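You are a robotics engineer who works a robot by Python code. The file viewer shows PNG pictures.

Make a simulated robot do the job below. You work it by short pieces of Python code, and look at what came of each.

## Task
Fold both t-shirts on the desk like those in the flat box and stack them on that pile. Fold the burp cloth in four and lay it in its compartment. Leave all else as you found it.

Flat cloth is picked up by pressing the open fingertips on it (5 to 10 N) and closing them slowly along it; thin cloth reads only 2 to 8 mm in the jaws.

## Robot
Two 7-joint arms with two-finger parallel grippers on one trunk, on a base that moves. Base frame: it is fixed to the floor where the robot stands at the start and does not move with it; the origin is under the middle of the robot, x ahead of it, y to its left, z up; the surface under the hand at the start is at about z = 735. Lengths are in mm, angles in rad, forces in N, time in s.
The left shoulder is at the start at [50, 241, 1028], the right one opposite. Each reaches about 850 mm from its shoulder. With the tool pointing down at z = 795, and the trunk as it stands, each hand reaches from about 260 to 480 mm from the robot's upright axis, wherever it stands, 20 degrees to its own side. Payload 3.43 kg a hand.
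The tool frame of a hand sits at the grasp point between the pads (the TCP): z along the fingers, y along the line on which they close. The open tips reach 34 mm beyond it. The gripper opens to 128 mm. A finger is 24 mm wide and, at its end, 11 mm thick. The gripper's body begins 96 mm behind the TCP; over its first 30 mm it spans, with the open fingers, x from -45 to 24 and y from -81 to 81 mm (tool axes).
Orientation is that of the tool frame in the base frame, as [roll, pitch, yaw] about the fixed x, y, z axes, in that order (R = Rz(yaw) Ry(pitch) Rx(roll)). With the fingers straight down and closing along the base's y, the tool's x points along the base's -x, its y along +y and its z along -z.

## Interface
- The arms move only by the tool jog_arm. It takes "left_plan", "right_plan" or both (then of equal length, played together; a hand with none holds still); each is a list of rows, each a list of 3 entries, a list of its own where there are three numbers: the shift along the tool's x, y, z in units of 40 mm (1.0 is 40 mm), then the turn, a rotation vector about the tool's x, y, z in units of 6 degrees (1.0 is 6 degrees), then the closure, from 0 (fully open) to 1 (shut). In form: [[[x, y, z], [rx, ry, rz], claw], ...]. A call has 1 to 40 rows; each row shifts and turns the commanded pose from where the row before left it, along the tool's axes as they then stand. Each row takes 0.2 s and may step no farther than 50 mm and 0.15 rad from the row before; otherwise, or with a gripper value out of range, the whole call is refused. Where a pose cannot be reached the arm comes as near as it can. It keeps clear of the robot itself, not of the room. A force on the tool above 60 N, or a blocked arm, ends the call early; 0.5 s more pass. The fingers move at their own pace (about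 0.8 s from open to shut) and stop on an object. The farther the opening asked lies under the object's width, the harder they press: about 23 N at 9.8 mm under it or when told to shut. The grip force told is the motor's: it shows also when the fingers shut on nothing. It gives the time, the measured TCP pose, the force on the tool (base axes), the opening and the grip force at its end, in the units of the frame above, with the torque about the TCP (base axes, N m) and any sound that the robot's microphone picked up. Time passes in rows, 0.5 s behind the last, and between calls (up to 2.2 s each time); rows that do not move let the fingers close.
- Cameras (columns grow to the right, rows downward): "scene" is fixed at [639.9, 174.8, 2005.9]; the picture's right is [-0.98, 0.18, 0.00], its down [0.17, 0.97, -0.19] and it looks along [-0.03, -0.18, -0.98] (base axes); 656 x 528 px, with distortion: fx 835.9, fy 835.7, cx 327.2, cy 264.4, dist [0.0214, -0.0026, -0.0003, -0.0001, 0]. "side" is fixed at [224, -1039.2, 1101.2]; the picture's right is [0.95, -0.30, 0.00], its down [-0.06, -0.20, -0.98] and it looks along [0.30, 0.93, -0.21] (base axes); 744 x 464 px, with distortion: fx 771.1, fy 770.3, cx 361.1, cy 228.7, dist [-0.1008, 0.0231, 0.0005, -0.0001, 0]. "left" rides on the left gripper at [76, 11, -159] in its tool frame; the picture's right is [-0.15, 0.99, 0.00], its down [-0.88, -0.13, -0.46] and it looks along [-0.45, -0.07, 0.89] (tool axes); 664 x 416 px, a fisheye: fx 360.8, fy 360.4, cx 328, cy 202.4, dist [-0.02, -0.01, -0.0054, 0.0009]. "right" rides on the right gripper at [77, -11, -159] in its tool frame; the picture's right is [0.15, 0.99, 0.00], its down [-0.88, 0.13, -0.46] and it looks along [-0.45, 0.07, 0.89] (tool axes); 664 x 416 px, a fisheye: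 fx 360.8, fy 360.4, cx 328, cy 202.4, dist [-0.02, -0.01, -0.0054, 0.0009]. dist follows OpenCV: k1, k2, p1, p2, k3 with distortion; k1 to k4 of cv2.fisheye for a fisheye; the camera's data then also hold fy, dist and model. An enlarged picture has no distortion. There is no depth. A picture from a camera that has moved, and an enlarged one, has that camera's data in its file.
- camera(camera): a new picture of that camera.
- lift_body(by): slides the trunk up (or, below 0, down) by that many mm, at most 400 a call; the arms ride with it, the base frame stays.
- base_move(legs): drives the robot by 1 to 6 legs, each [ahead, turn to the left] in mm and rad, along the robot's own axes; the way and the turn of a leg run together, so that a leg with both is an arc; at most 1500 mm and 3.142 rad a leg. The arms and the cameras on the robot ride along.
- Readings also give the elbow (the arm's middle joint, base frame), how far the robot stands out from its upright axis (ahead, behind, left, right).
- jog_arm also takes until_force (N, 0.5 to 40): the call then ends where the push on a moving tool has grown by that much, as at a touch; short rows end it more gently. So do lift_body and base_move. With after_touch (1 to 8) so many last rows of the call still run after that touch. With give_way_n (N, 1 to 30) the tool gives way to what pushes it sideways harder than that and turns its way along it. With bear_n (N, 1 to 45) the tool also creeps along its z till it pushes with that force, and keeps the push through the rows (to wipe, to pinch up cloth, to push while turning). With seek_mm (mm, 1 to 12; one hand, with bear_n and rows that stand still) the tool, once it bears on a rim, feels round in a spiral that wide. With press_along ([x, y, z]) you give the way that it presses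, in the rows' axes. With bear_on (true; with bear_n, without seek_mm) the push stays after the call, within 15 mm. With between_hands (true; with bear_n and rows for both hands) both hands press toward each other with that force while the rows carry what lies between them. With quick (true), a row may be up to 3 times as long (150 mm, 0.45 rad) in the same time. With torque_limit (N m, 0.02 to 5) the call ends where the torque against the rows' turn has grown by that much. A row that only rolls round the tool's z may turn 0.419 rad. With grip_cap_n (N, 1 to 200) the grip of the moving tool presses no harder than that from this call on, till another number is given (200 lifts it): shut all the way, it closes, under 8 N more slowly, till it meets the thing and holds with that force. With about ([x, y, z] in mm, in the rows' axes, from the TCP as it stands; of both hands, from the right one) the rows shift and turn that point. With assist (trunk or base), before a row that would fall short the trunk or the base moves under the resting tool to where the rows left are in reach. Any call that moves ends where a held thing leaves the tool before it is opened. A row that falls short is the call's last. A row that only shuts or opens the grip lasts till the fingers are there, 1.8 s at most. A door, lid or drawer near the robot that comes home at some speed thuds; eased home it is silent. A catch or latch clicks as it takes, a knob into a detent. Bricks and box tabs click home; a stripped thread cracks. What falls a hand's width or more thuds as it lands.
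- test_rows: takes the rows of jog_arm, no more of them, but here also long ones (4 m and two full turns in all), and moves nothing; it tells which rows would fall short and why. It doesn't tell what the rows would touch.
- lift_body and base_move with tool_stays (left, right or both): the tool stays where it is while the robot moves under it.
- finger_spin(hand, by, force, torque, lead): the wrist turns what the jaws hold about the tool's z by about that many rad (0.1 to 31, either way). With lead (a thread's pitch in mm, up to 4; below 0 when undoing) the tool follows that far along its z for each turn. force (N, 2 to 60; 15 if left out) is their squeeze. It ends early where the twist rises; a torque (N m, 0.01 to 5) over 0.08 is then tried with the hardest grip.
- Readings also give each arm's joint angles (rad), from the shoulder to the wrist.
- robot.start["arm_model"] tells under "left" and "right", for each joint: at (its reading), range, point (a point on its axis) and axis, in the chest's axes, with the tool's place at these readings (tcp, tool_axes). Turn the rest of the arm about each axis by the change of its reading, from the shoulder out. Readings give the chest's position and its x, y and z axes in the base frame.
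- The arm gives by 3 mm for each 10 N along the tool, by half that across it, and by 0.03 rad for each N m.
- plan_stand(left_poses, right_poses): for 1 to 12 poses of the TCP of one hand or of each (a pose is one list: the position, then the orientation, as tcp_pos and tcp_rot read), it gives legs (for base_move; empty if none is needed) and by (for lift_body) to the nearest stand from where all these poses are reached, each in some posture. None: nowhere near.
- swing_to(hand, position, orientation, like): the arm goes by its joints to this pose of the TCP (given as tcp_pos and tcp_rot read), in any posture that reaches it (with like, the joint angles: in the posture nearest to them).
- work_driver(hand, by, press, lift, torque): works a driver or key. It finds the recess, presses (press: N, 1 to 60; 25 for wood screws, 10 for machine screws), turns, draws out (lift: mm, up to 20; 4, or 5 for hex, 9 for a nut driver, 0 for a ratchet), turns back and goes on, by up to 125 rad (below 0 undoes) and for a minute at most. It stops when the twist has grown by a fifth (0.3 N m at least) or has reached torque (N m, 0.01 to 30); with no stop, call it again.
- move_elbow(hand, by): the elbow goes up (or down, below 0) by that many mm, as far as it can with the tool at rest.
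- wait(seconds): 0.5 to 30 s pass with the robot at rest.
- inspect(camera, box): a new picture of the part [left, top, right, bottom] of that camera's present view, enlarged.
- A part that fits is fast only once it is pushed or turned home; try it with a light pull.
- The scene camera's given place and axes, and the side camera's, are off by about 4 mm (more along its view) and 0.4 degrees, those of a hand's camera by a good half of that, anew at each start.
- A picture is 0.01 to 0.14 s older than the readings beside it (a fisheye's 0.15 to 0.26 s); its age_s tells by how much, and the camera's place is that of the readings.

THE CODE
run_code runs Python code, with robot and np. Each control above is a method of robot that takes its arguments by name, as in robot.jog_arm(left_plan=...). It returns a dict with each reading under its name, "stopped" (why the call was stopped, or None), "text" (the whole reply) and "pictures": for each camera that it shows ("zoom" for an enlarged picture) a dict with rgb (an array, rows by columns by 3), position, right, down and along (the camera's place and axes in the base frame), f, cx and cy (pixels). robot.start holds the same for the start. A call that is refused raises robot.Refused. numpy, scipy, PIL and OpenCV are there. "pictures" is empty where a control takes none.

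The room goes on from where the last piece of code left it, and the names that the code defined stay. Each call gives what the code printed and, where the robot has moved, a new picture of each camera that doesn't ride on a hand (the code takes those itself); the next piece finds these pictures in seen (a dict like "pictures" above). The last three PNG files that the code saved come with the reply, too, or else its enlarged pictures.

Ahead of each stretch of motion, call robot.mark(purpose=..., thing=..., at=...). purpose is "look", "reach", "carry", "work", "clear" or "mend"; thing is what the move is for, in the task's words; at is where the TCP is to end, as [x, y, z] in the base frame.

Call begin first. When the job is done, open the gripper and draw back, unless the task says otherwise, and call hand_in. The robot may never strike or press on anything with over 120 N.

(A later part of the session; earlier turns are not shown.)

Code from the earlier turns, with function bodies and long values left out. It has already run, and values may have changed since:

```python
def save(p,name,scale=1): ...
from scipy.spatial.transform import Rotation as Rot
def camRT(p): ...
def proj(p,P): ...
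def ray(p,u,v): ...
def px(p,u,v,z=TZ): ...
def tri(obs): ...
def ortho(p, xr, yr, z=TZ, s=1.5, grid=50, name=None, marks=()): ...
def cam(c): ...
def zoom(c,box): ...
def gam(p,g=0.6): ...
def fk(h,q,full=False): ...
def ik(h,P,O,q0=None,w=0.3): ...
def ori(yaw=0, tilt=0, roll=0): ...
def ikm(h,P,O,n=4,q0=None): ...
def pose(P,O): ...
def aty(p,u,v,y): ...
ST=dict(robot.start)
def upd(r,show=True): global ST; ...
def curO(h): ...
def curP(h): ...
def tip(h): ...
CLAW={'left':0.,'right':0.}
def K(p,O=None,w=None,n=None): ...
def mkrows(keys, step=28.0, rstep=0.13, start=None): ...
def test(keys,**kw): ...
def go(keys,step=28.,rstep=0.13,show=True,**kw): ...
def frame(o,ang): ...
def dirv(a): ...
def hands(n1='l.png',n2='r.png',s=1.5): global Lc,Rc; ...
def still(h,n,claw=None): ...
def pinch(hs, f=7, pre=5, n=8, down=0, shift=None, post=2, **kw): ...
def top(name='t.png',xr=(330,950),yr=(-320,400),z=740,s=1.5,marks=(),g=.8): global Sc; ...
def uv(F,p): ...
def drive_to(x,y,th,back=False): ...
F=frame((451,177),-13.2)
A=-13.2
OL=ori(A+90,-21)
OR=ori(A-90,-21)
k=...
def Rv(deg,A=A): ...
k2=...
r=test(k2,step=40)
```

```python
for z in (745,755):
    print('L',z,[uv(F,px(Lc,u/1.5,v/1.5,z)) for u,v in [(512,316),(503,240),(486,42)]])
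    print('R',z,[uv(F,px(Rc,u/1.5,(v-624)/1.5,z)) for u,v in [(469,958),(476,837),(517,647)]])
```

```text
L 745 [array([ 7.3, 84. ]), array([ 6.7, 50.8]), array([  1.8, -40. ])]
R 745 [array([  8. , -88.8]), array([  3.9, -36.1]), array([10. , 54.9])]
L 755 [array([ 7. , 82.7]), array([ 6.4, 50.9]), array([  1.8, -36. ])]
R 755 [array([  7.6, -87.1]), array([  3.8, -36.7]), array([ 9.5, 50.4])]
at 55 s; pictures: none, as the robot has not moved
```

```python
go({'left':[K(F(18,62,13),n=2)],'right':[K(F(18,-55,13),n=2)]},show=False)
pinch(['left','right'],down=4,pre=3,shift={'left':-19,'right':19})
print(uv(F,tip('left')),uv(F,tip('right')))
hands()
```

```text
t 58.6 stopped None base [177.3, 238.9, -0.23] chest [175.2, 242.3, 1029.7]
  left tip [499.4 224.8 743.4] rot [3.142, -0.375, -1.801] F [-2.8, 1.7, 7.4] w 8.7 gf 4.6 q [ 1.65  0.8  -1.79  2.3  -1.61  1.04 -0.08] el [551.0, 616.0, 1044.0]
  right tip [474.3 118.5 742.8] rot [3.136, -0.373, 1.347] F [-3.6, -0.2, 7.0] w 8.1 gf 4.1 q [ 1.71  0.77 -1.86  2.3  -1.6   0.99 -0.06] el [353.0, -254.0, 1058.0]
   ["left joints allow a turn about the tool's z of: [2.793, -2.967]", "right joints allow a turn about the tool's z of: [2.967, -2.967]"]
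[36.2 57.6] [ 36.1 -51.6]
at 59 s; pictures: scene, side, l.png
```

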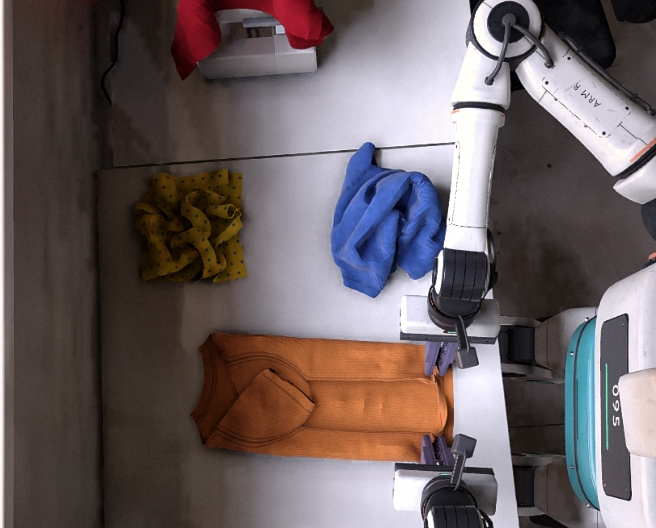

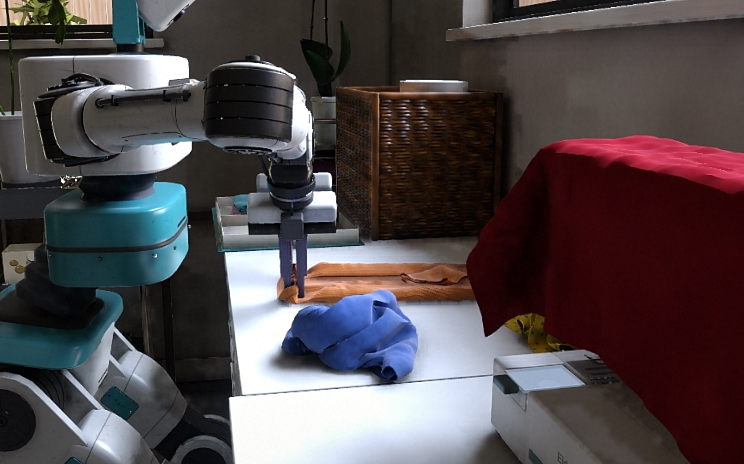

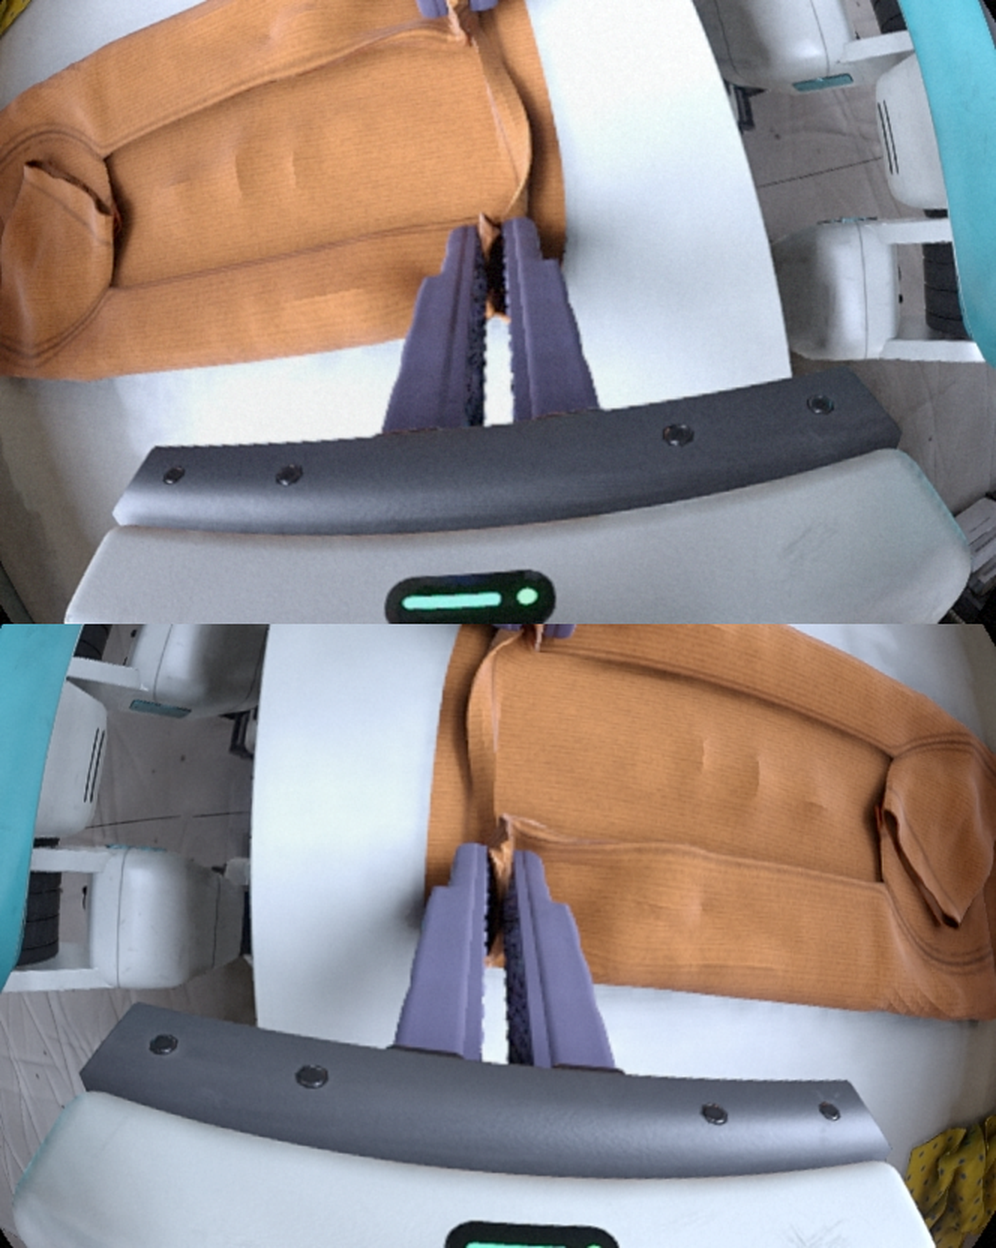

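```python
robot.mark(purpose='work',thing='orange t-shirt: fold in half',at=list(F(336,57,66)))
k={h:[K(F(37,s,10),n=2),K(F(46,s,50)),K(F(88,s,112)),K(F(185,s,146),Rv(4)@O),K(F(285,s,110),Rv(7)@O),K(F(335,s,40),Rv(6)@O)] for h,s,O in(('left',58,OL),('right',-52,OR))}
r=test(k,step=24)
if 'every row' in r['text']:
    go(k,step=24); top(); hands(); save(zoom('side',[290,190,490,320]),'z.png',1.3)
```

```text
22 rows: every row is in reach
t 63.5 stopped None base [177.3, 238.9, -0.23] chest [175.8, 242.2, 1028.2]
  left tip [791.1 157.1 771.3] rot [3.026, -0.36, -1.759] F [-0.5, 0.0, -1.1] w 4.4 gf 21.6 q [ 1.57  0.09 -1.6   0.48 -1.17  1.52 -1.18] el [583.0, 401.1, 1027.0]
  right tip [766.2  48.3 770.7] rot [-3.026, -0.358, 1.295] F [-1.1, 0.1, 0.4] w 4.1 gf 22.7 q [ 1.58  0.08 -1.65  0.47 -1.13  1.5  -1.18] el [472.0, -79.0, 1029.0]
   ["left joints allow a turn about the tool's z of: [1.745, -4.189]", "right joints allow a turn about the tool's z of: [4.189, -1.745]"]
  !! right off by [ 1.  -1.6 -4.3]
at 64 s; pictures: scene, side, t.png, l.png, z.png
```

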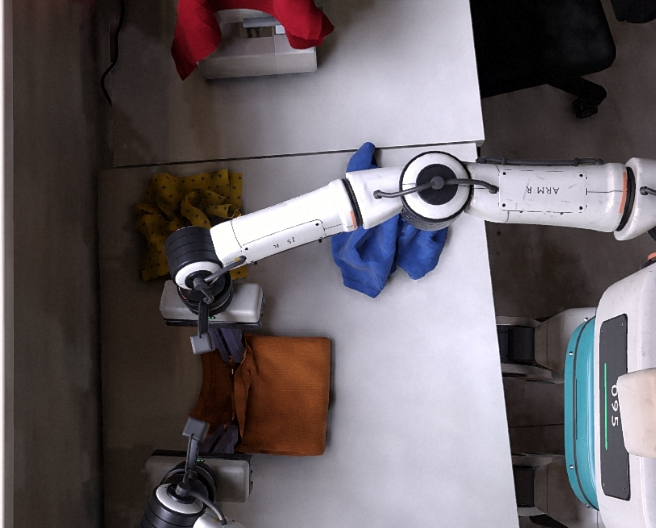

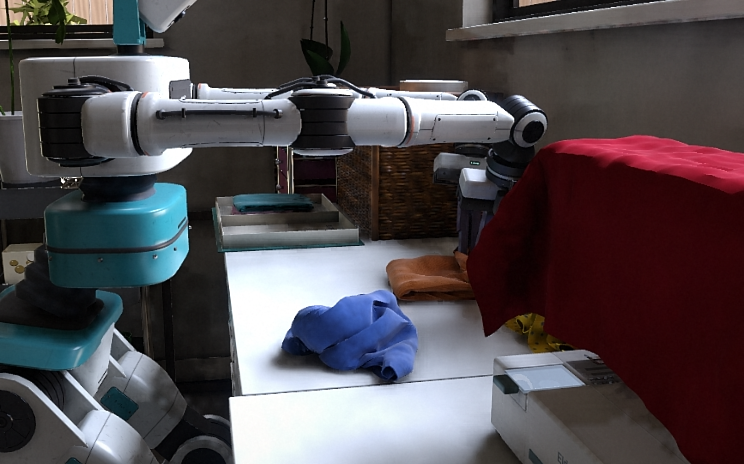

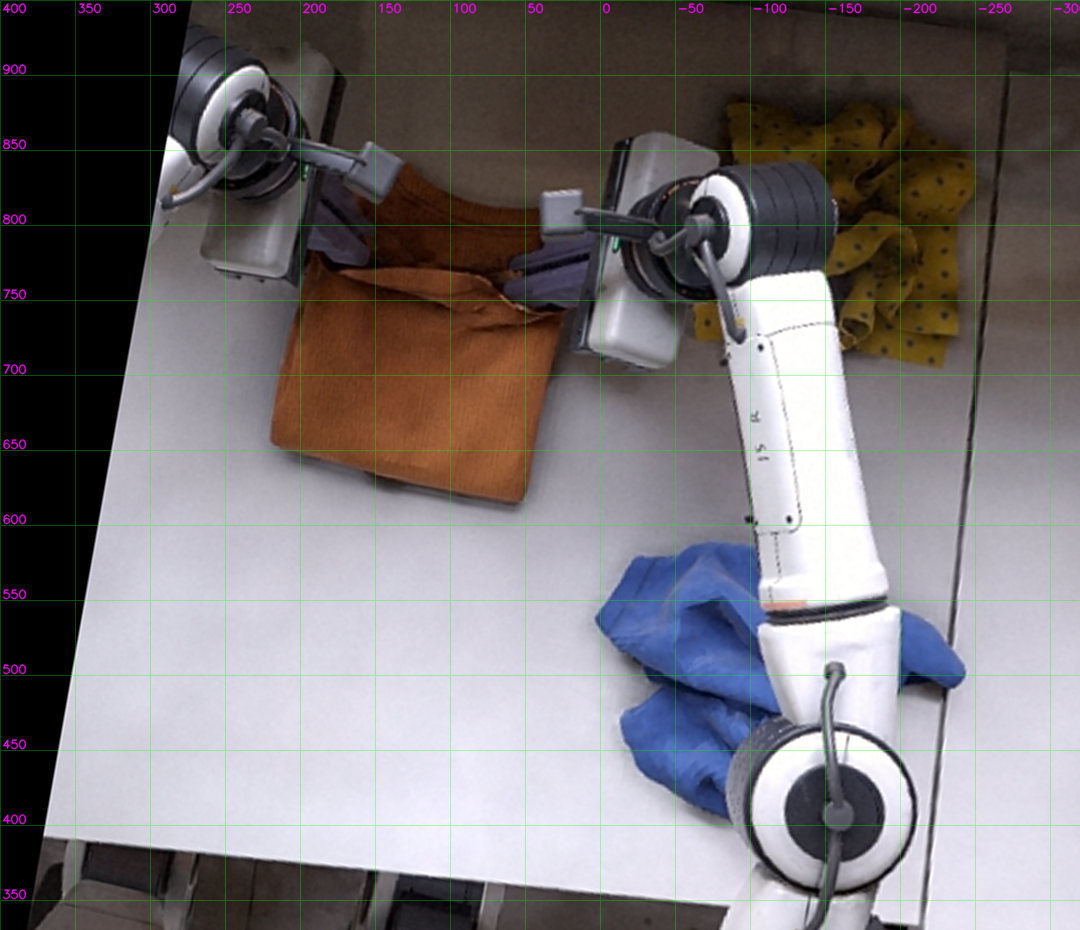

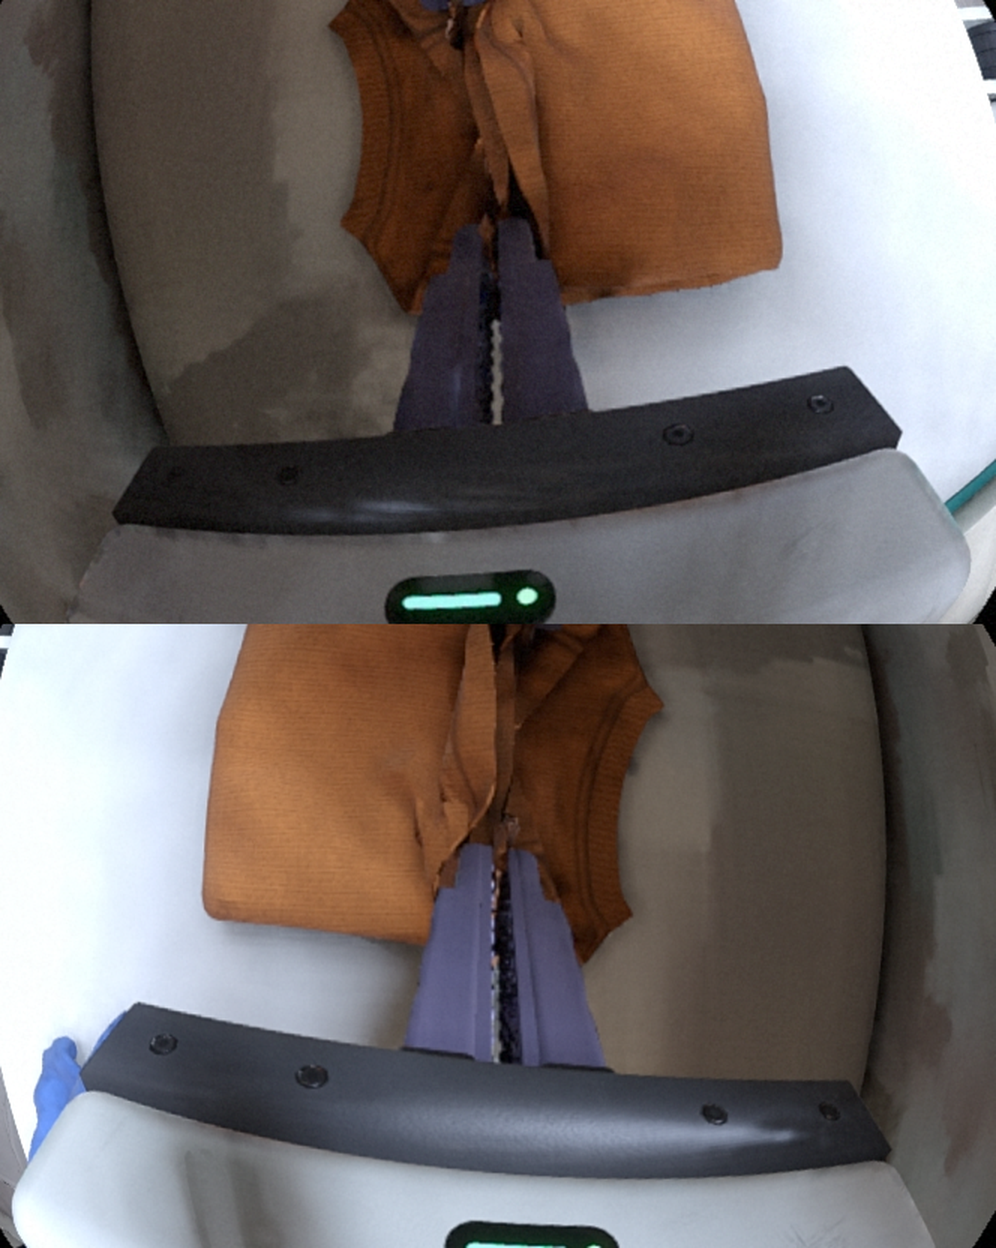

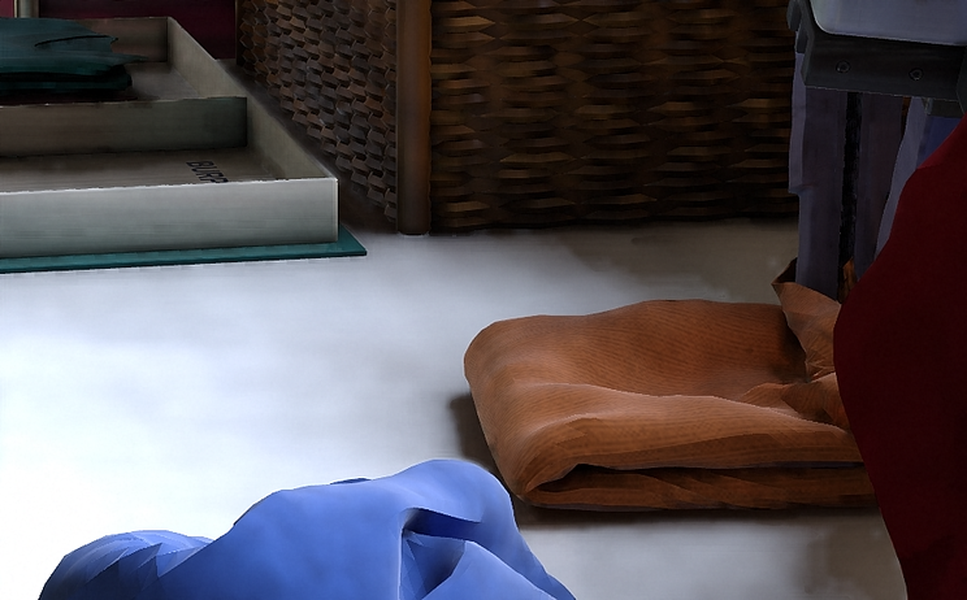

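```python
robot.mark(purpose='clear',thing='orange t-shirt',at=list(F(370,57,110)))
k={h:[K(F(339,s,37),Rv(5)@O,26,n=3),K(F(378,s,35),Rv(-6)@O,30,n=3),K(F(378,s*1.15,75),Rv(-8)@O)] for h,s,O in(('left',58,OL),('right',-52,OR))}
k2={'left':[K(F(290,70,135),ori(A+90,-14),50),K(F(190,40,120),ori(A+90,-6),60)],
    'right':[K(F(290,-120,140),ori(A-75,-12),40),K(F(150,-260,160),ori(A-45,0))]}
r=test({h:k[h]+k2[h] for h in k},step=26)
if 'every row' in r['text']:
    go({h:k[h]+k2[h] for h in k},step=26); top(); hands(); save(zoom('side',[290,190,490,320]),'z.png',1.3)
```

```text
21 rows: every row is in reach
t 68.5 stopped None base [177.3, 238.9, -0.23] chest [176.1, 242.2, 1029.0]
  left tip [645.4 173.4 854.4] rot [-3.138, -0.103, -1.801] F [0.9, -0.5, -1.2] w 60.7 gf 0.0 q [ 1.9   0.36 -1.72  1.54 -1.23  1.46 -0.42] el [575.0, 492.0, 1122.0]
  right tip [ 538.  -110.9  895. ] rot [3.138, 0.0, 2.128] F [-1.1, -0.2, -0.6] w 41.2 gf 0.0 q [ 2.02  0.94 -1.7   1.82 -1.26  1.72 -1.47] el [292.0, -277.0, 1113.0]
   ["left joints allow a turn about the tool's z of: [2.618, -3.84]", "right joints allow a turn about the tool's z of: [4.538, -1.571]"]
at 69 s; pictures: scene, side, t.png, l.png, z.png
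```

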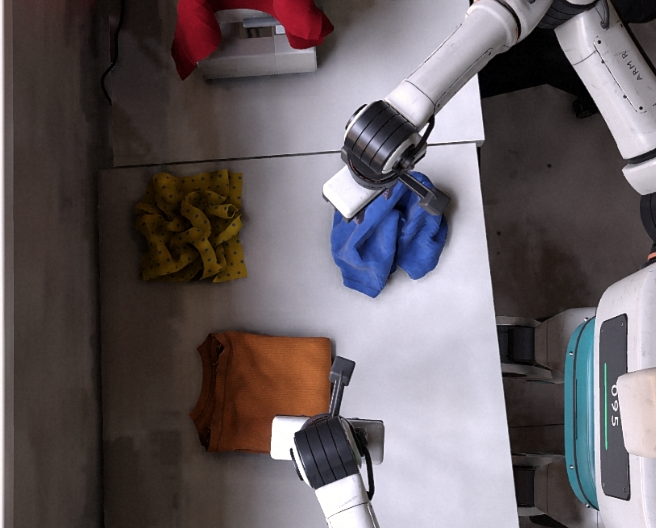

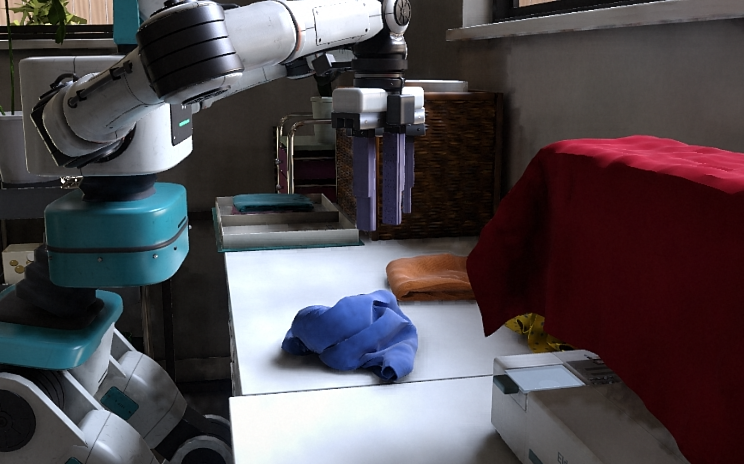

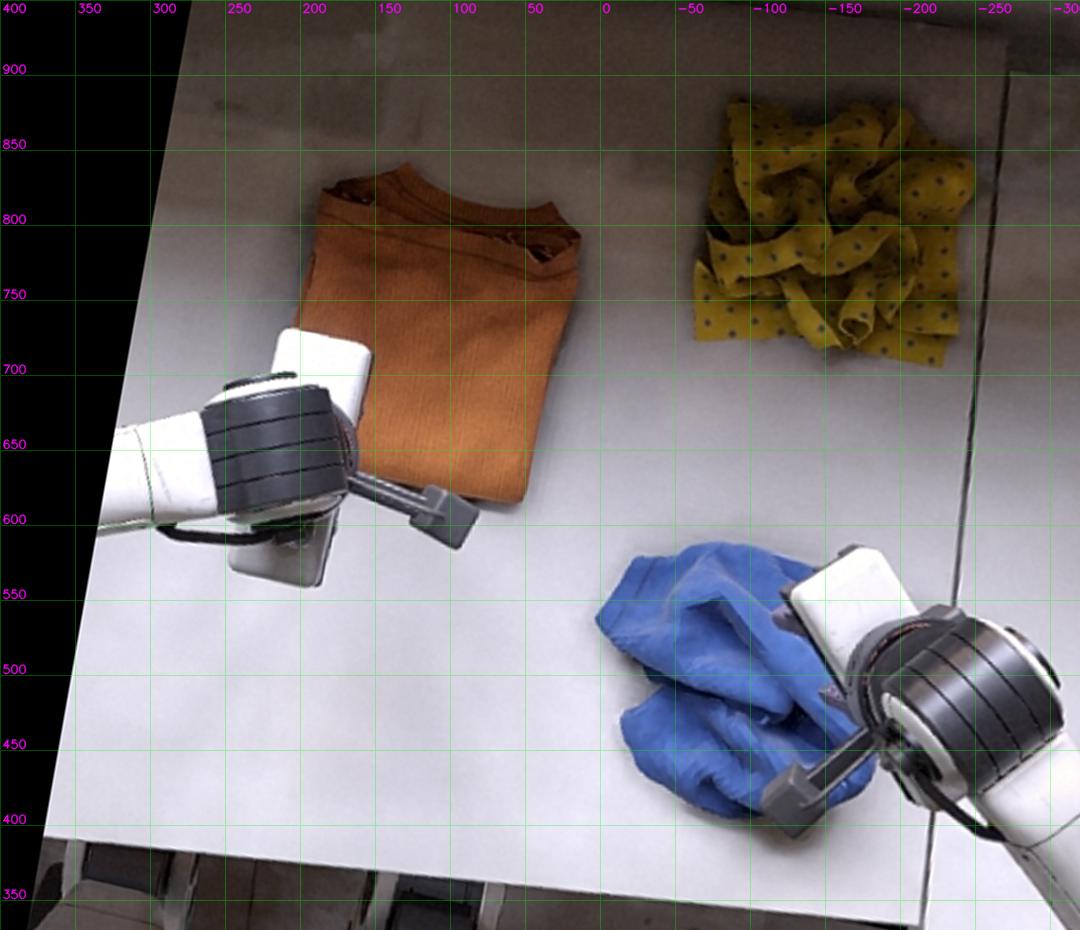

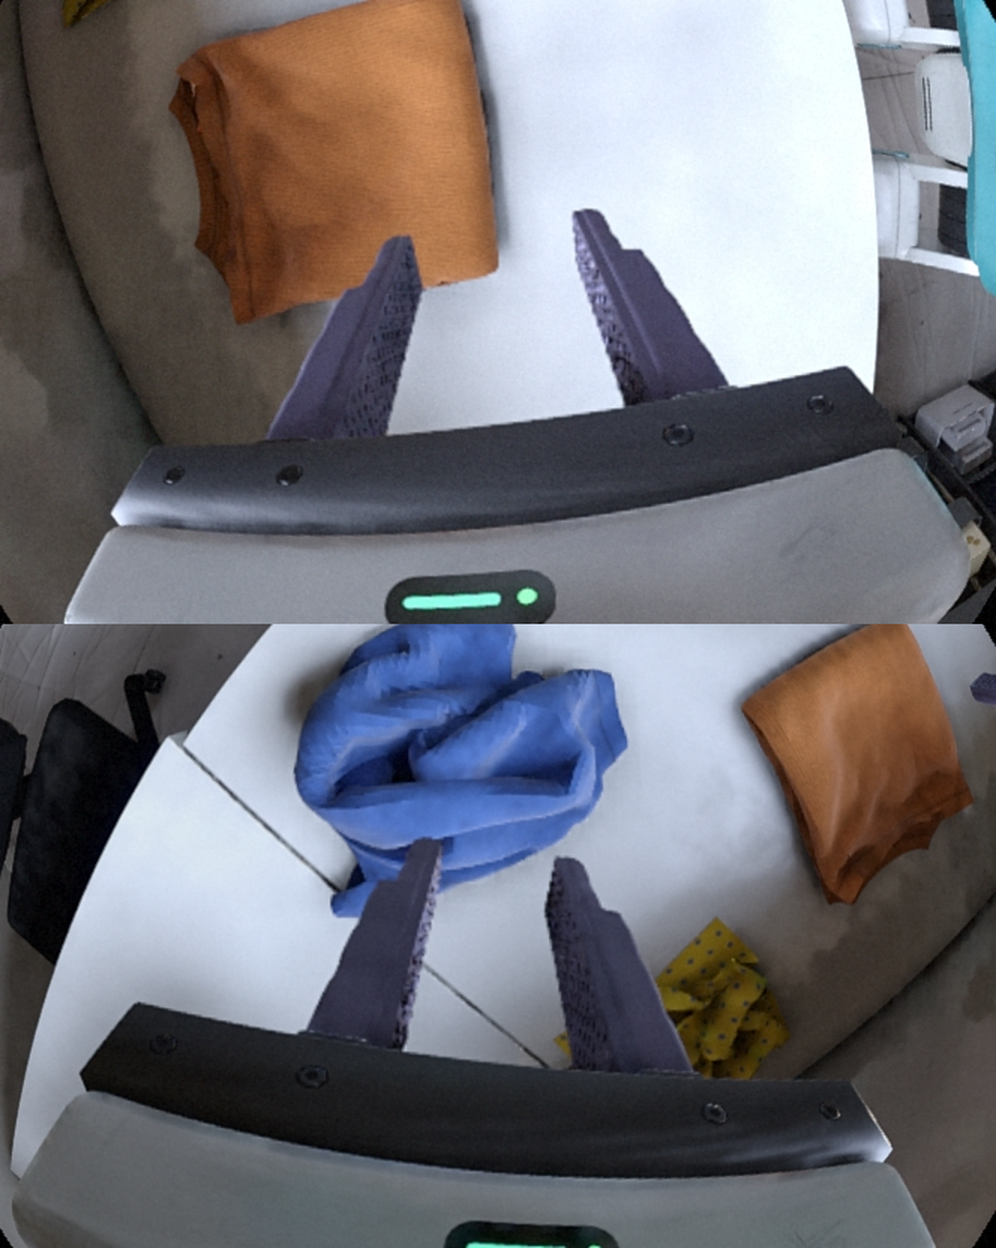

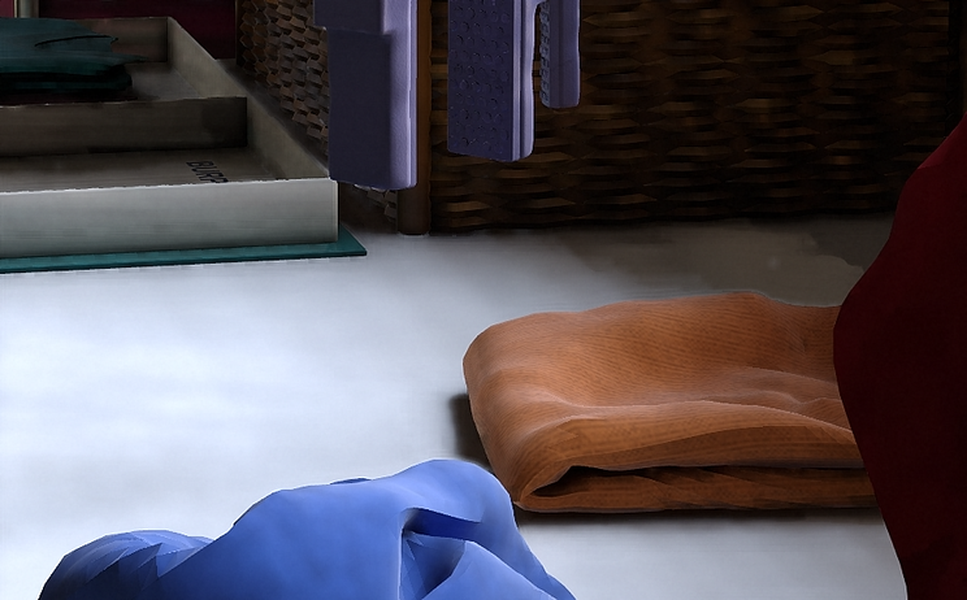

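```python
for z in (750,760):
    print(z,[uv(F,px(Lc,u/1.5,v/1.5,z)) for u,v in [(498,268),(488,140),(466,10),(240,322),(180,68),(196,245),(170,108)]])
OP=Rv(-10)@ori(A+90,0)
robot.mark(purpose='reach',thing='folded orange t-shirt',at=list(F(206,2,40)))
go({'left':[K(F(203,6,60),OP,60),K(F(207,2,16))]},step=22)
hands(); save(zoom('side',[290,190,490,320]),'z.png',1.3)
```

```text
750 [array([192.4,  78.6]), array([187.3,   3.4]), array([188.4, -72.5]), array([368.7,  90.4]), array([370.6, -83.8]), array([386.1,  32.8]), array([383.4, -60.2])]
760 [array([191.9,  75.5]), array([186.9,   2.8]), array([188. , -70.6]), array([362.4,  86.9]), array([364.2, -81.5]), array([379.2,  31.2]), array([376.5, -58.8])]
t 70.3 stopped None base [177.3, 238.9, -0.23] chest [176.1, 242.2, 1029.0]
  left tip [652.8 131.2 750.6] rot [-2.971, 0.005, -1.803] F [0.4, -1.8, -0.2] w 60.7 gf 0.0 q [ 1.79  0.18 -1.88  1.56 -1.52  1.28 -0.2 ] el [582.0, 431.0, 1090.0]
  right tip [ 538.1 -110.8  895.2] rot [3.138, -0.002, 2.128] F [-1.1, -0.4, 0.4] w 41.2 gf 0.0 q [ 2.02  0.94 -1.7   1.82 -1.26  1.72 -1.47] el [292.0, -277.0, 1113.0]
   ["left joints allow a turn about the tool's z of: [2.793, -3.142]"]
at 70 s; pictures: scene, side, l.png, z.png
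```

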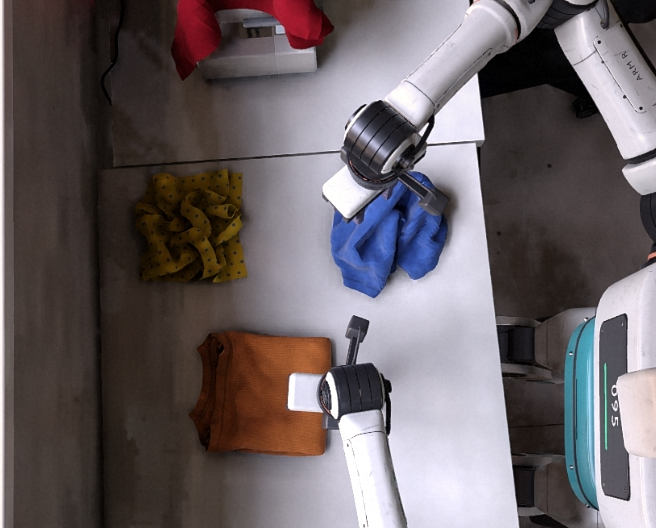

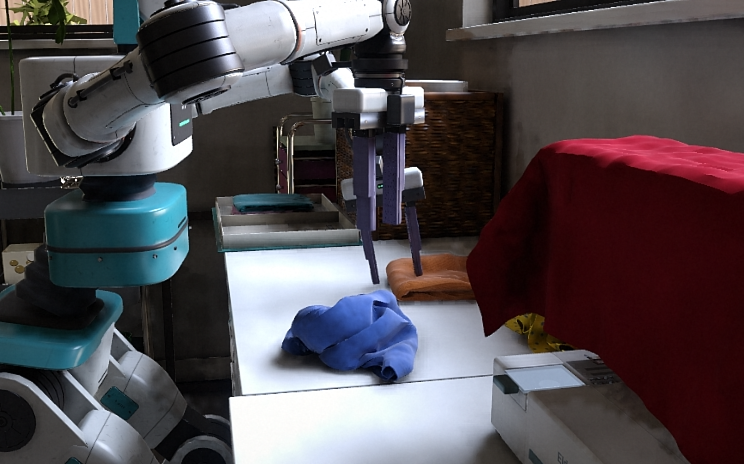

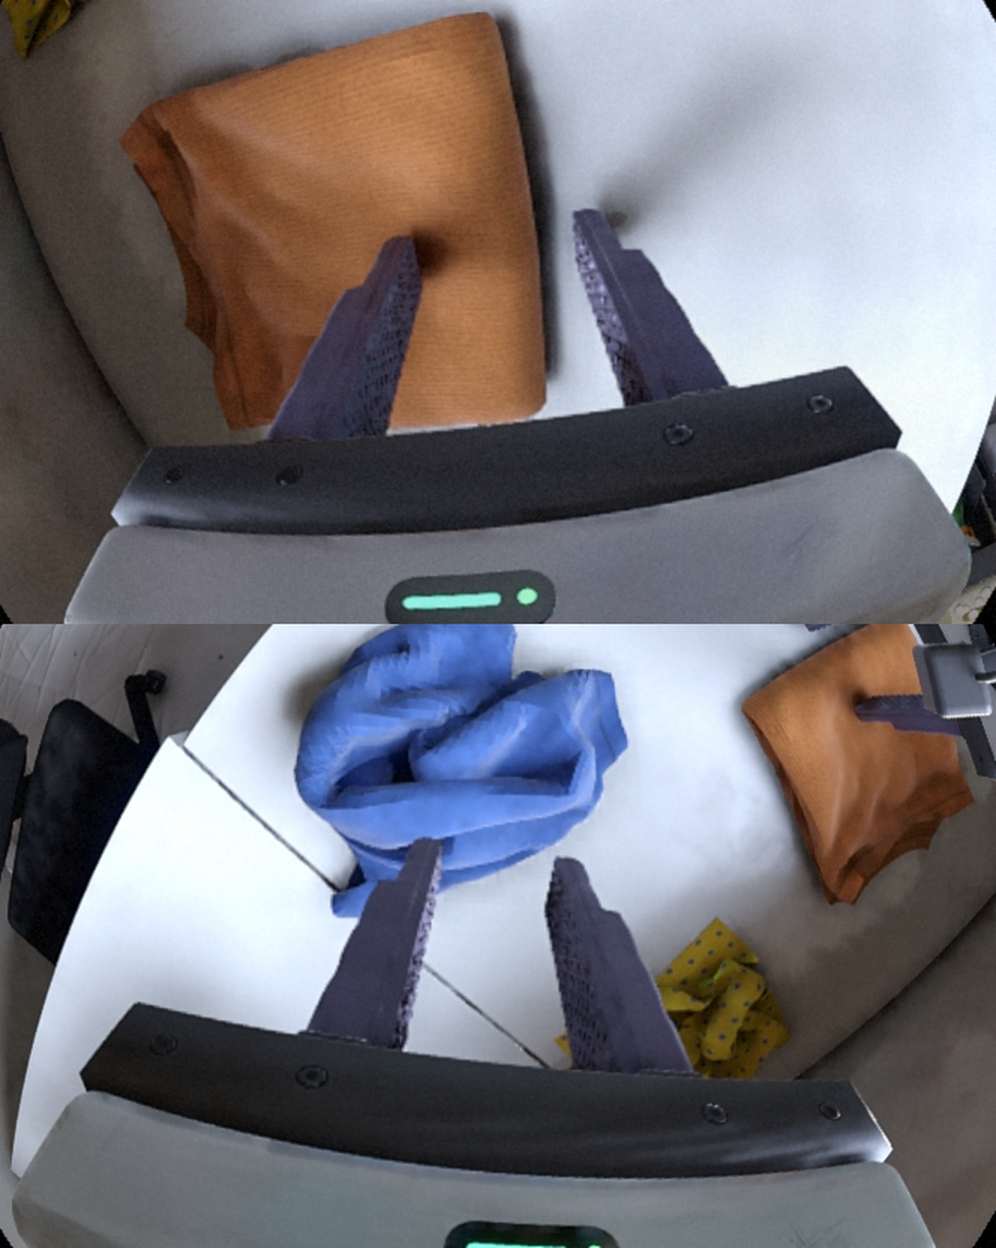

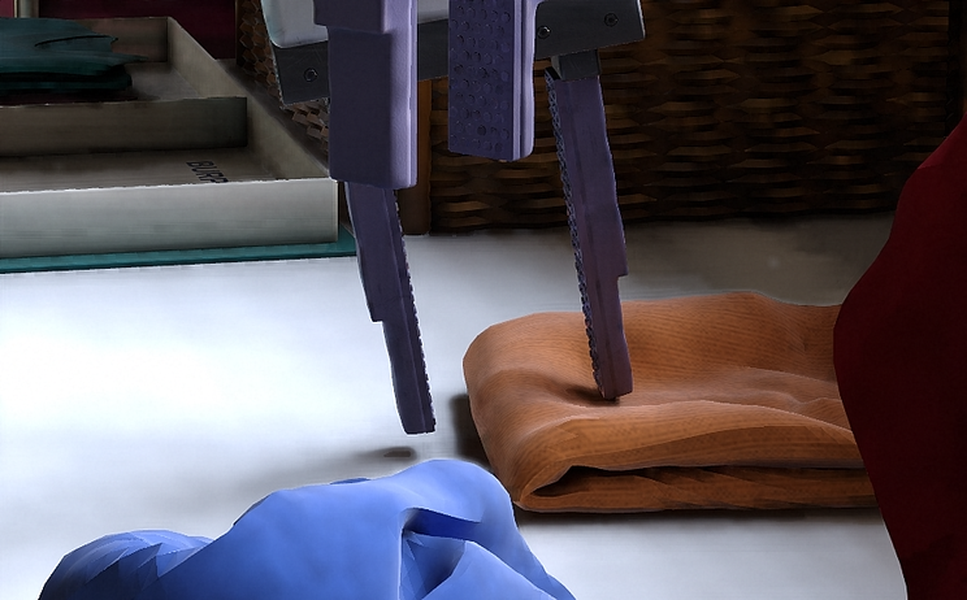

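```python
def pinch(hs,f=7,pre=4,n=8,down=0,shift=None,post=4,dz=0,**kw):
    pl_={}
    for h in hs:
        c0=CLAW[h]; dn=down[h] if isinstance(down,dict) else down
        sh=(shift or {}).get(h,0)
        rows=[[[0,0,dn/40],[0,0,0],float(c0)]]+still(h,pre)
        # the fingers start about a row later than the arm, so the shift does too
        sy=[0]+[sh/40/n]*n; sz=[0]+[dz/40/n]*n
        rows+=[[[0,sy[i],sz[i]],[0,0,0],float(min(1,c0+(1-c0)*(i+1)/n))] for i in range(n+1)]
        rows+=still(h,post-1,1.0)
        pl_[h+'_plan']=rows; CLAW[h]=1.0
    return upd(robot.jog_arm(**pl_,bear_n=f,**kw))
pinch(['left'],down=7,shift={'left':-22},dz=4,n=10)
print(uv(F,tip('left')))
hands(); save(zoom('side',[290,190,490,320]),'z.png',1.3)
```

```text
t 74.7 stopped None base [177.3, 238.9, -0.23] chest [175.7, 242.2, 1029.0]
  left tip [676.2 125.3 741.4] rot [-2.96, -0.003, -1.803] F [-1.1, -0.8, 6.0] w 8.7 gf 22.9 q [ 1.75  0.16 -1.88  1.47 -1.53  1.25 -0.27] el [584.0, 426.0, 1079.0]
  right tip [ 537.7 -110.8  895.3] rot [3.138, 0.0, 2.128] F [-0.3, 0.2, -0.7] w 41.2 gf 0.1 q [ 2.02  0.94 -1.7   1.82 -1.26  1.72 -1.47] el [292.0, -277.0, 1113.0]
   ["left joints allow a turn about the tool's z of: [2.618, -3.316]"]
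[231.    1.1]
at 75 s; pictures: scene, side, l.png, z.png
```

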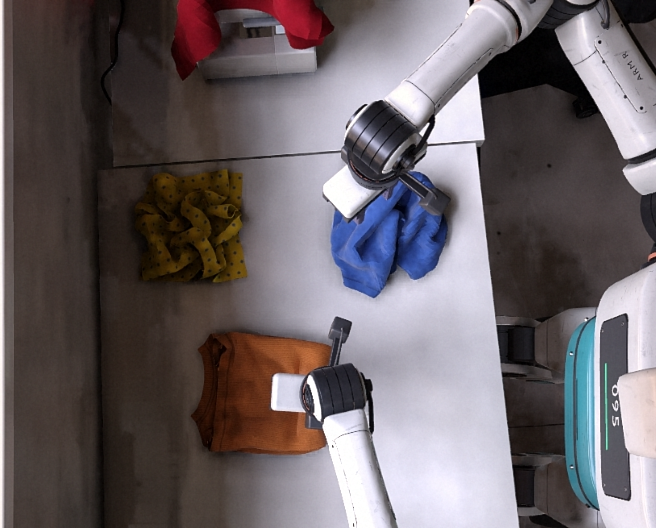

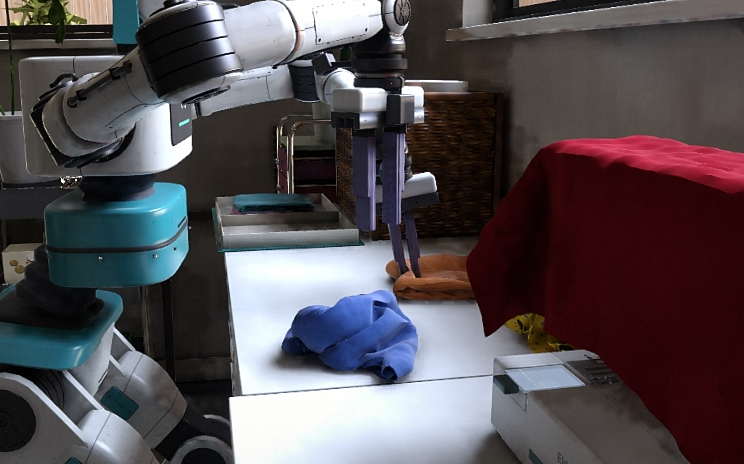

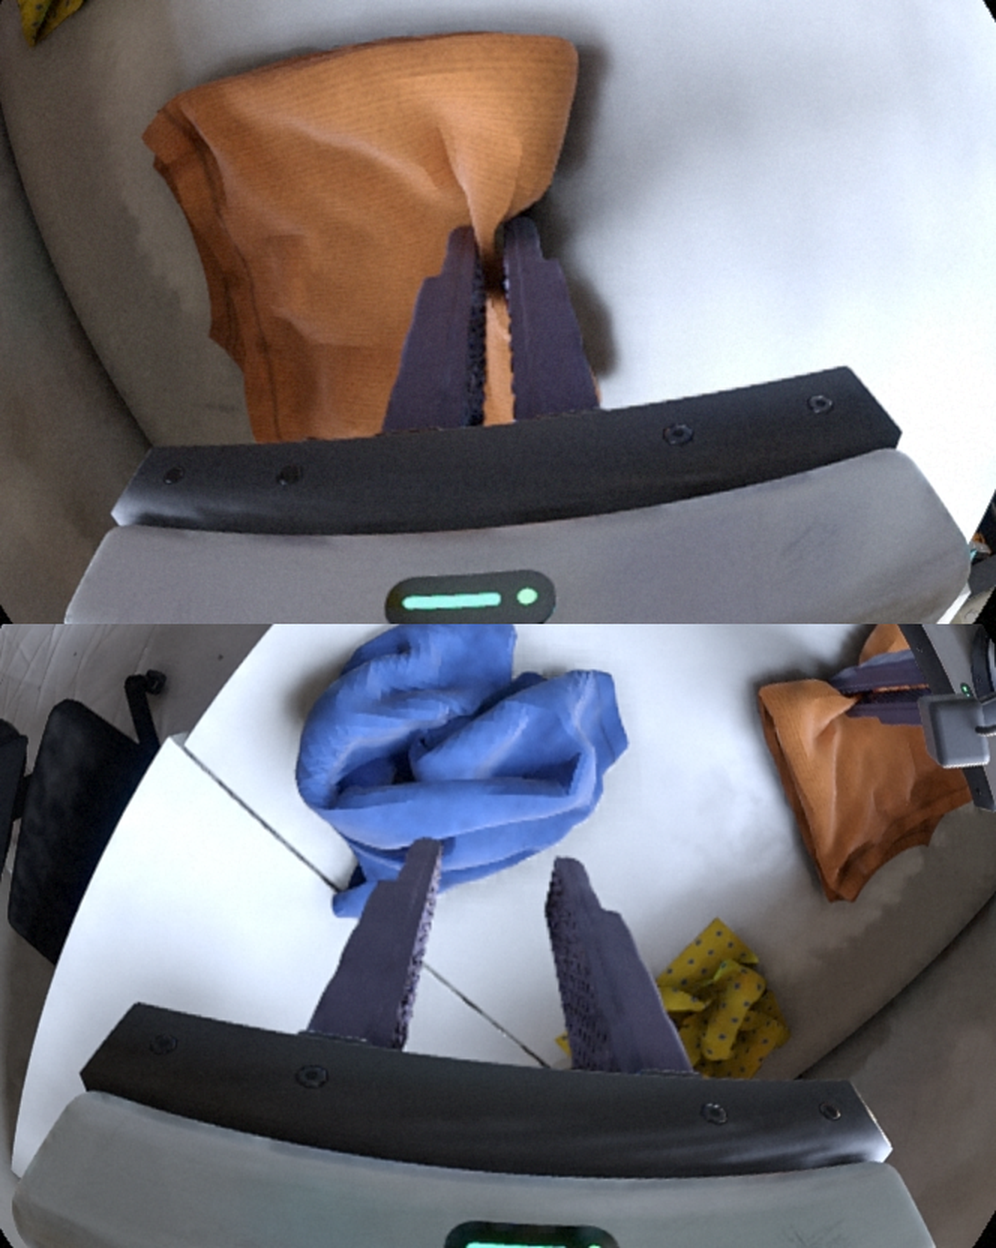

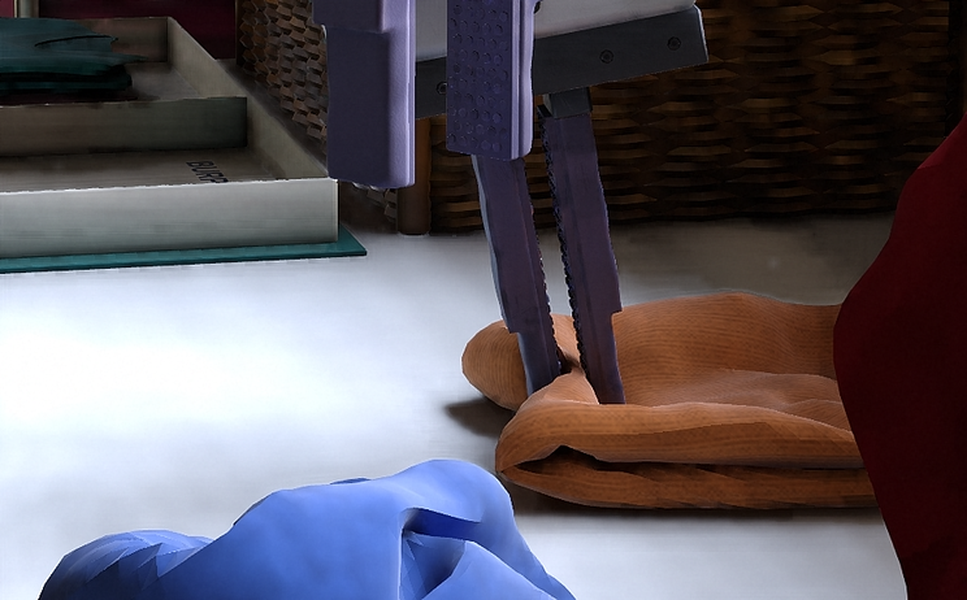

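```python
robot.mark(purpose='carry',thing='folded orange t-shirt',at=[520,798,830])
k={'left':[K(F(236,1,50),Rv(-12)@ori(A+90)),K(F(255,3,130),Rv(-10)@ori(A+90)),K(F(240,25,205),ori(A+100))]}
r=test(k,step=20)
if 'every row' in r['text']:
    go(k,step=20); hands(); save(zoom('side',[290,100,490,320]),'z.png',1.3)
    Zr=zoom('right',[400,0,664,260]); save(gam(Zr),'a.png',1.3)
```

```text
12 rows: every row is in reach
t 77.8 stopped None base [177.3, 238.9, -0.23] chest [176.2, 242.1, 1029.0]
  left tip [691.8 145.3 936.3] rot [3.136, 0.004, -1.63] F [1.3, 0.8, -1.1] w 8.3 gf 21.9 q [ 1.98  0.09 -1.67  1.01 -1.19  1.74 -0.46] el [559.9, 408.0, 1150.0]
  right tip [ 538.2 -110.8  895.1] rot [3.138, -0.002, 2.128] F [-0.4, -0.4, 0.0] w 41.2 gf 0.1 q [ 2.02  0.94 -1.7   1.82 -1.26  1.72 -1.47] el [292.0, -277.0, 1113.0]
   ["left joints allow a turn about the tool's z of: [2.443, -3.84]"]
  !! left off by [ 1.5 -1.2 -3.7]
at 79 s; pictures: scene, side, l.png, z.png, a.png
```

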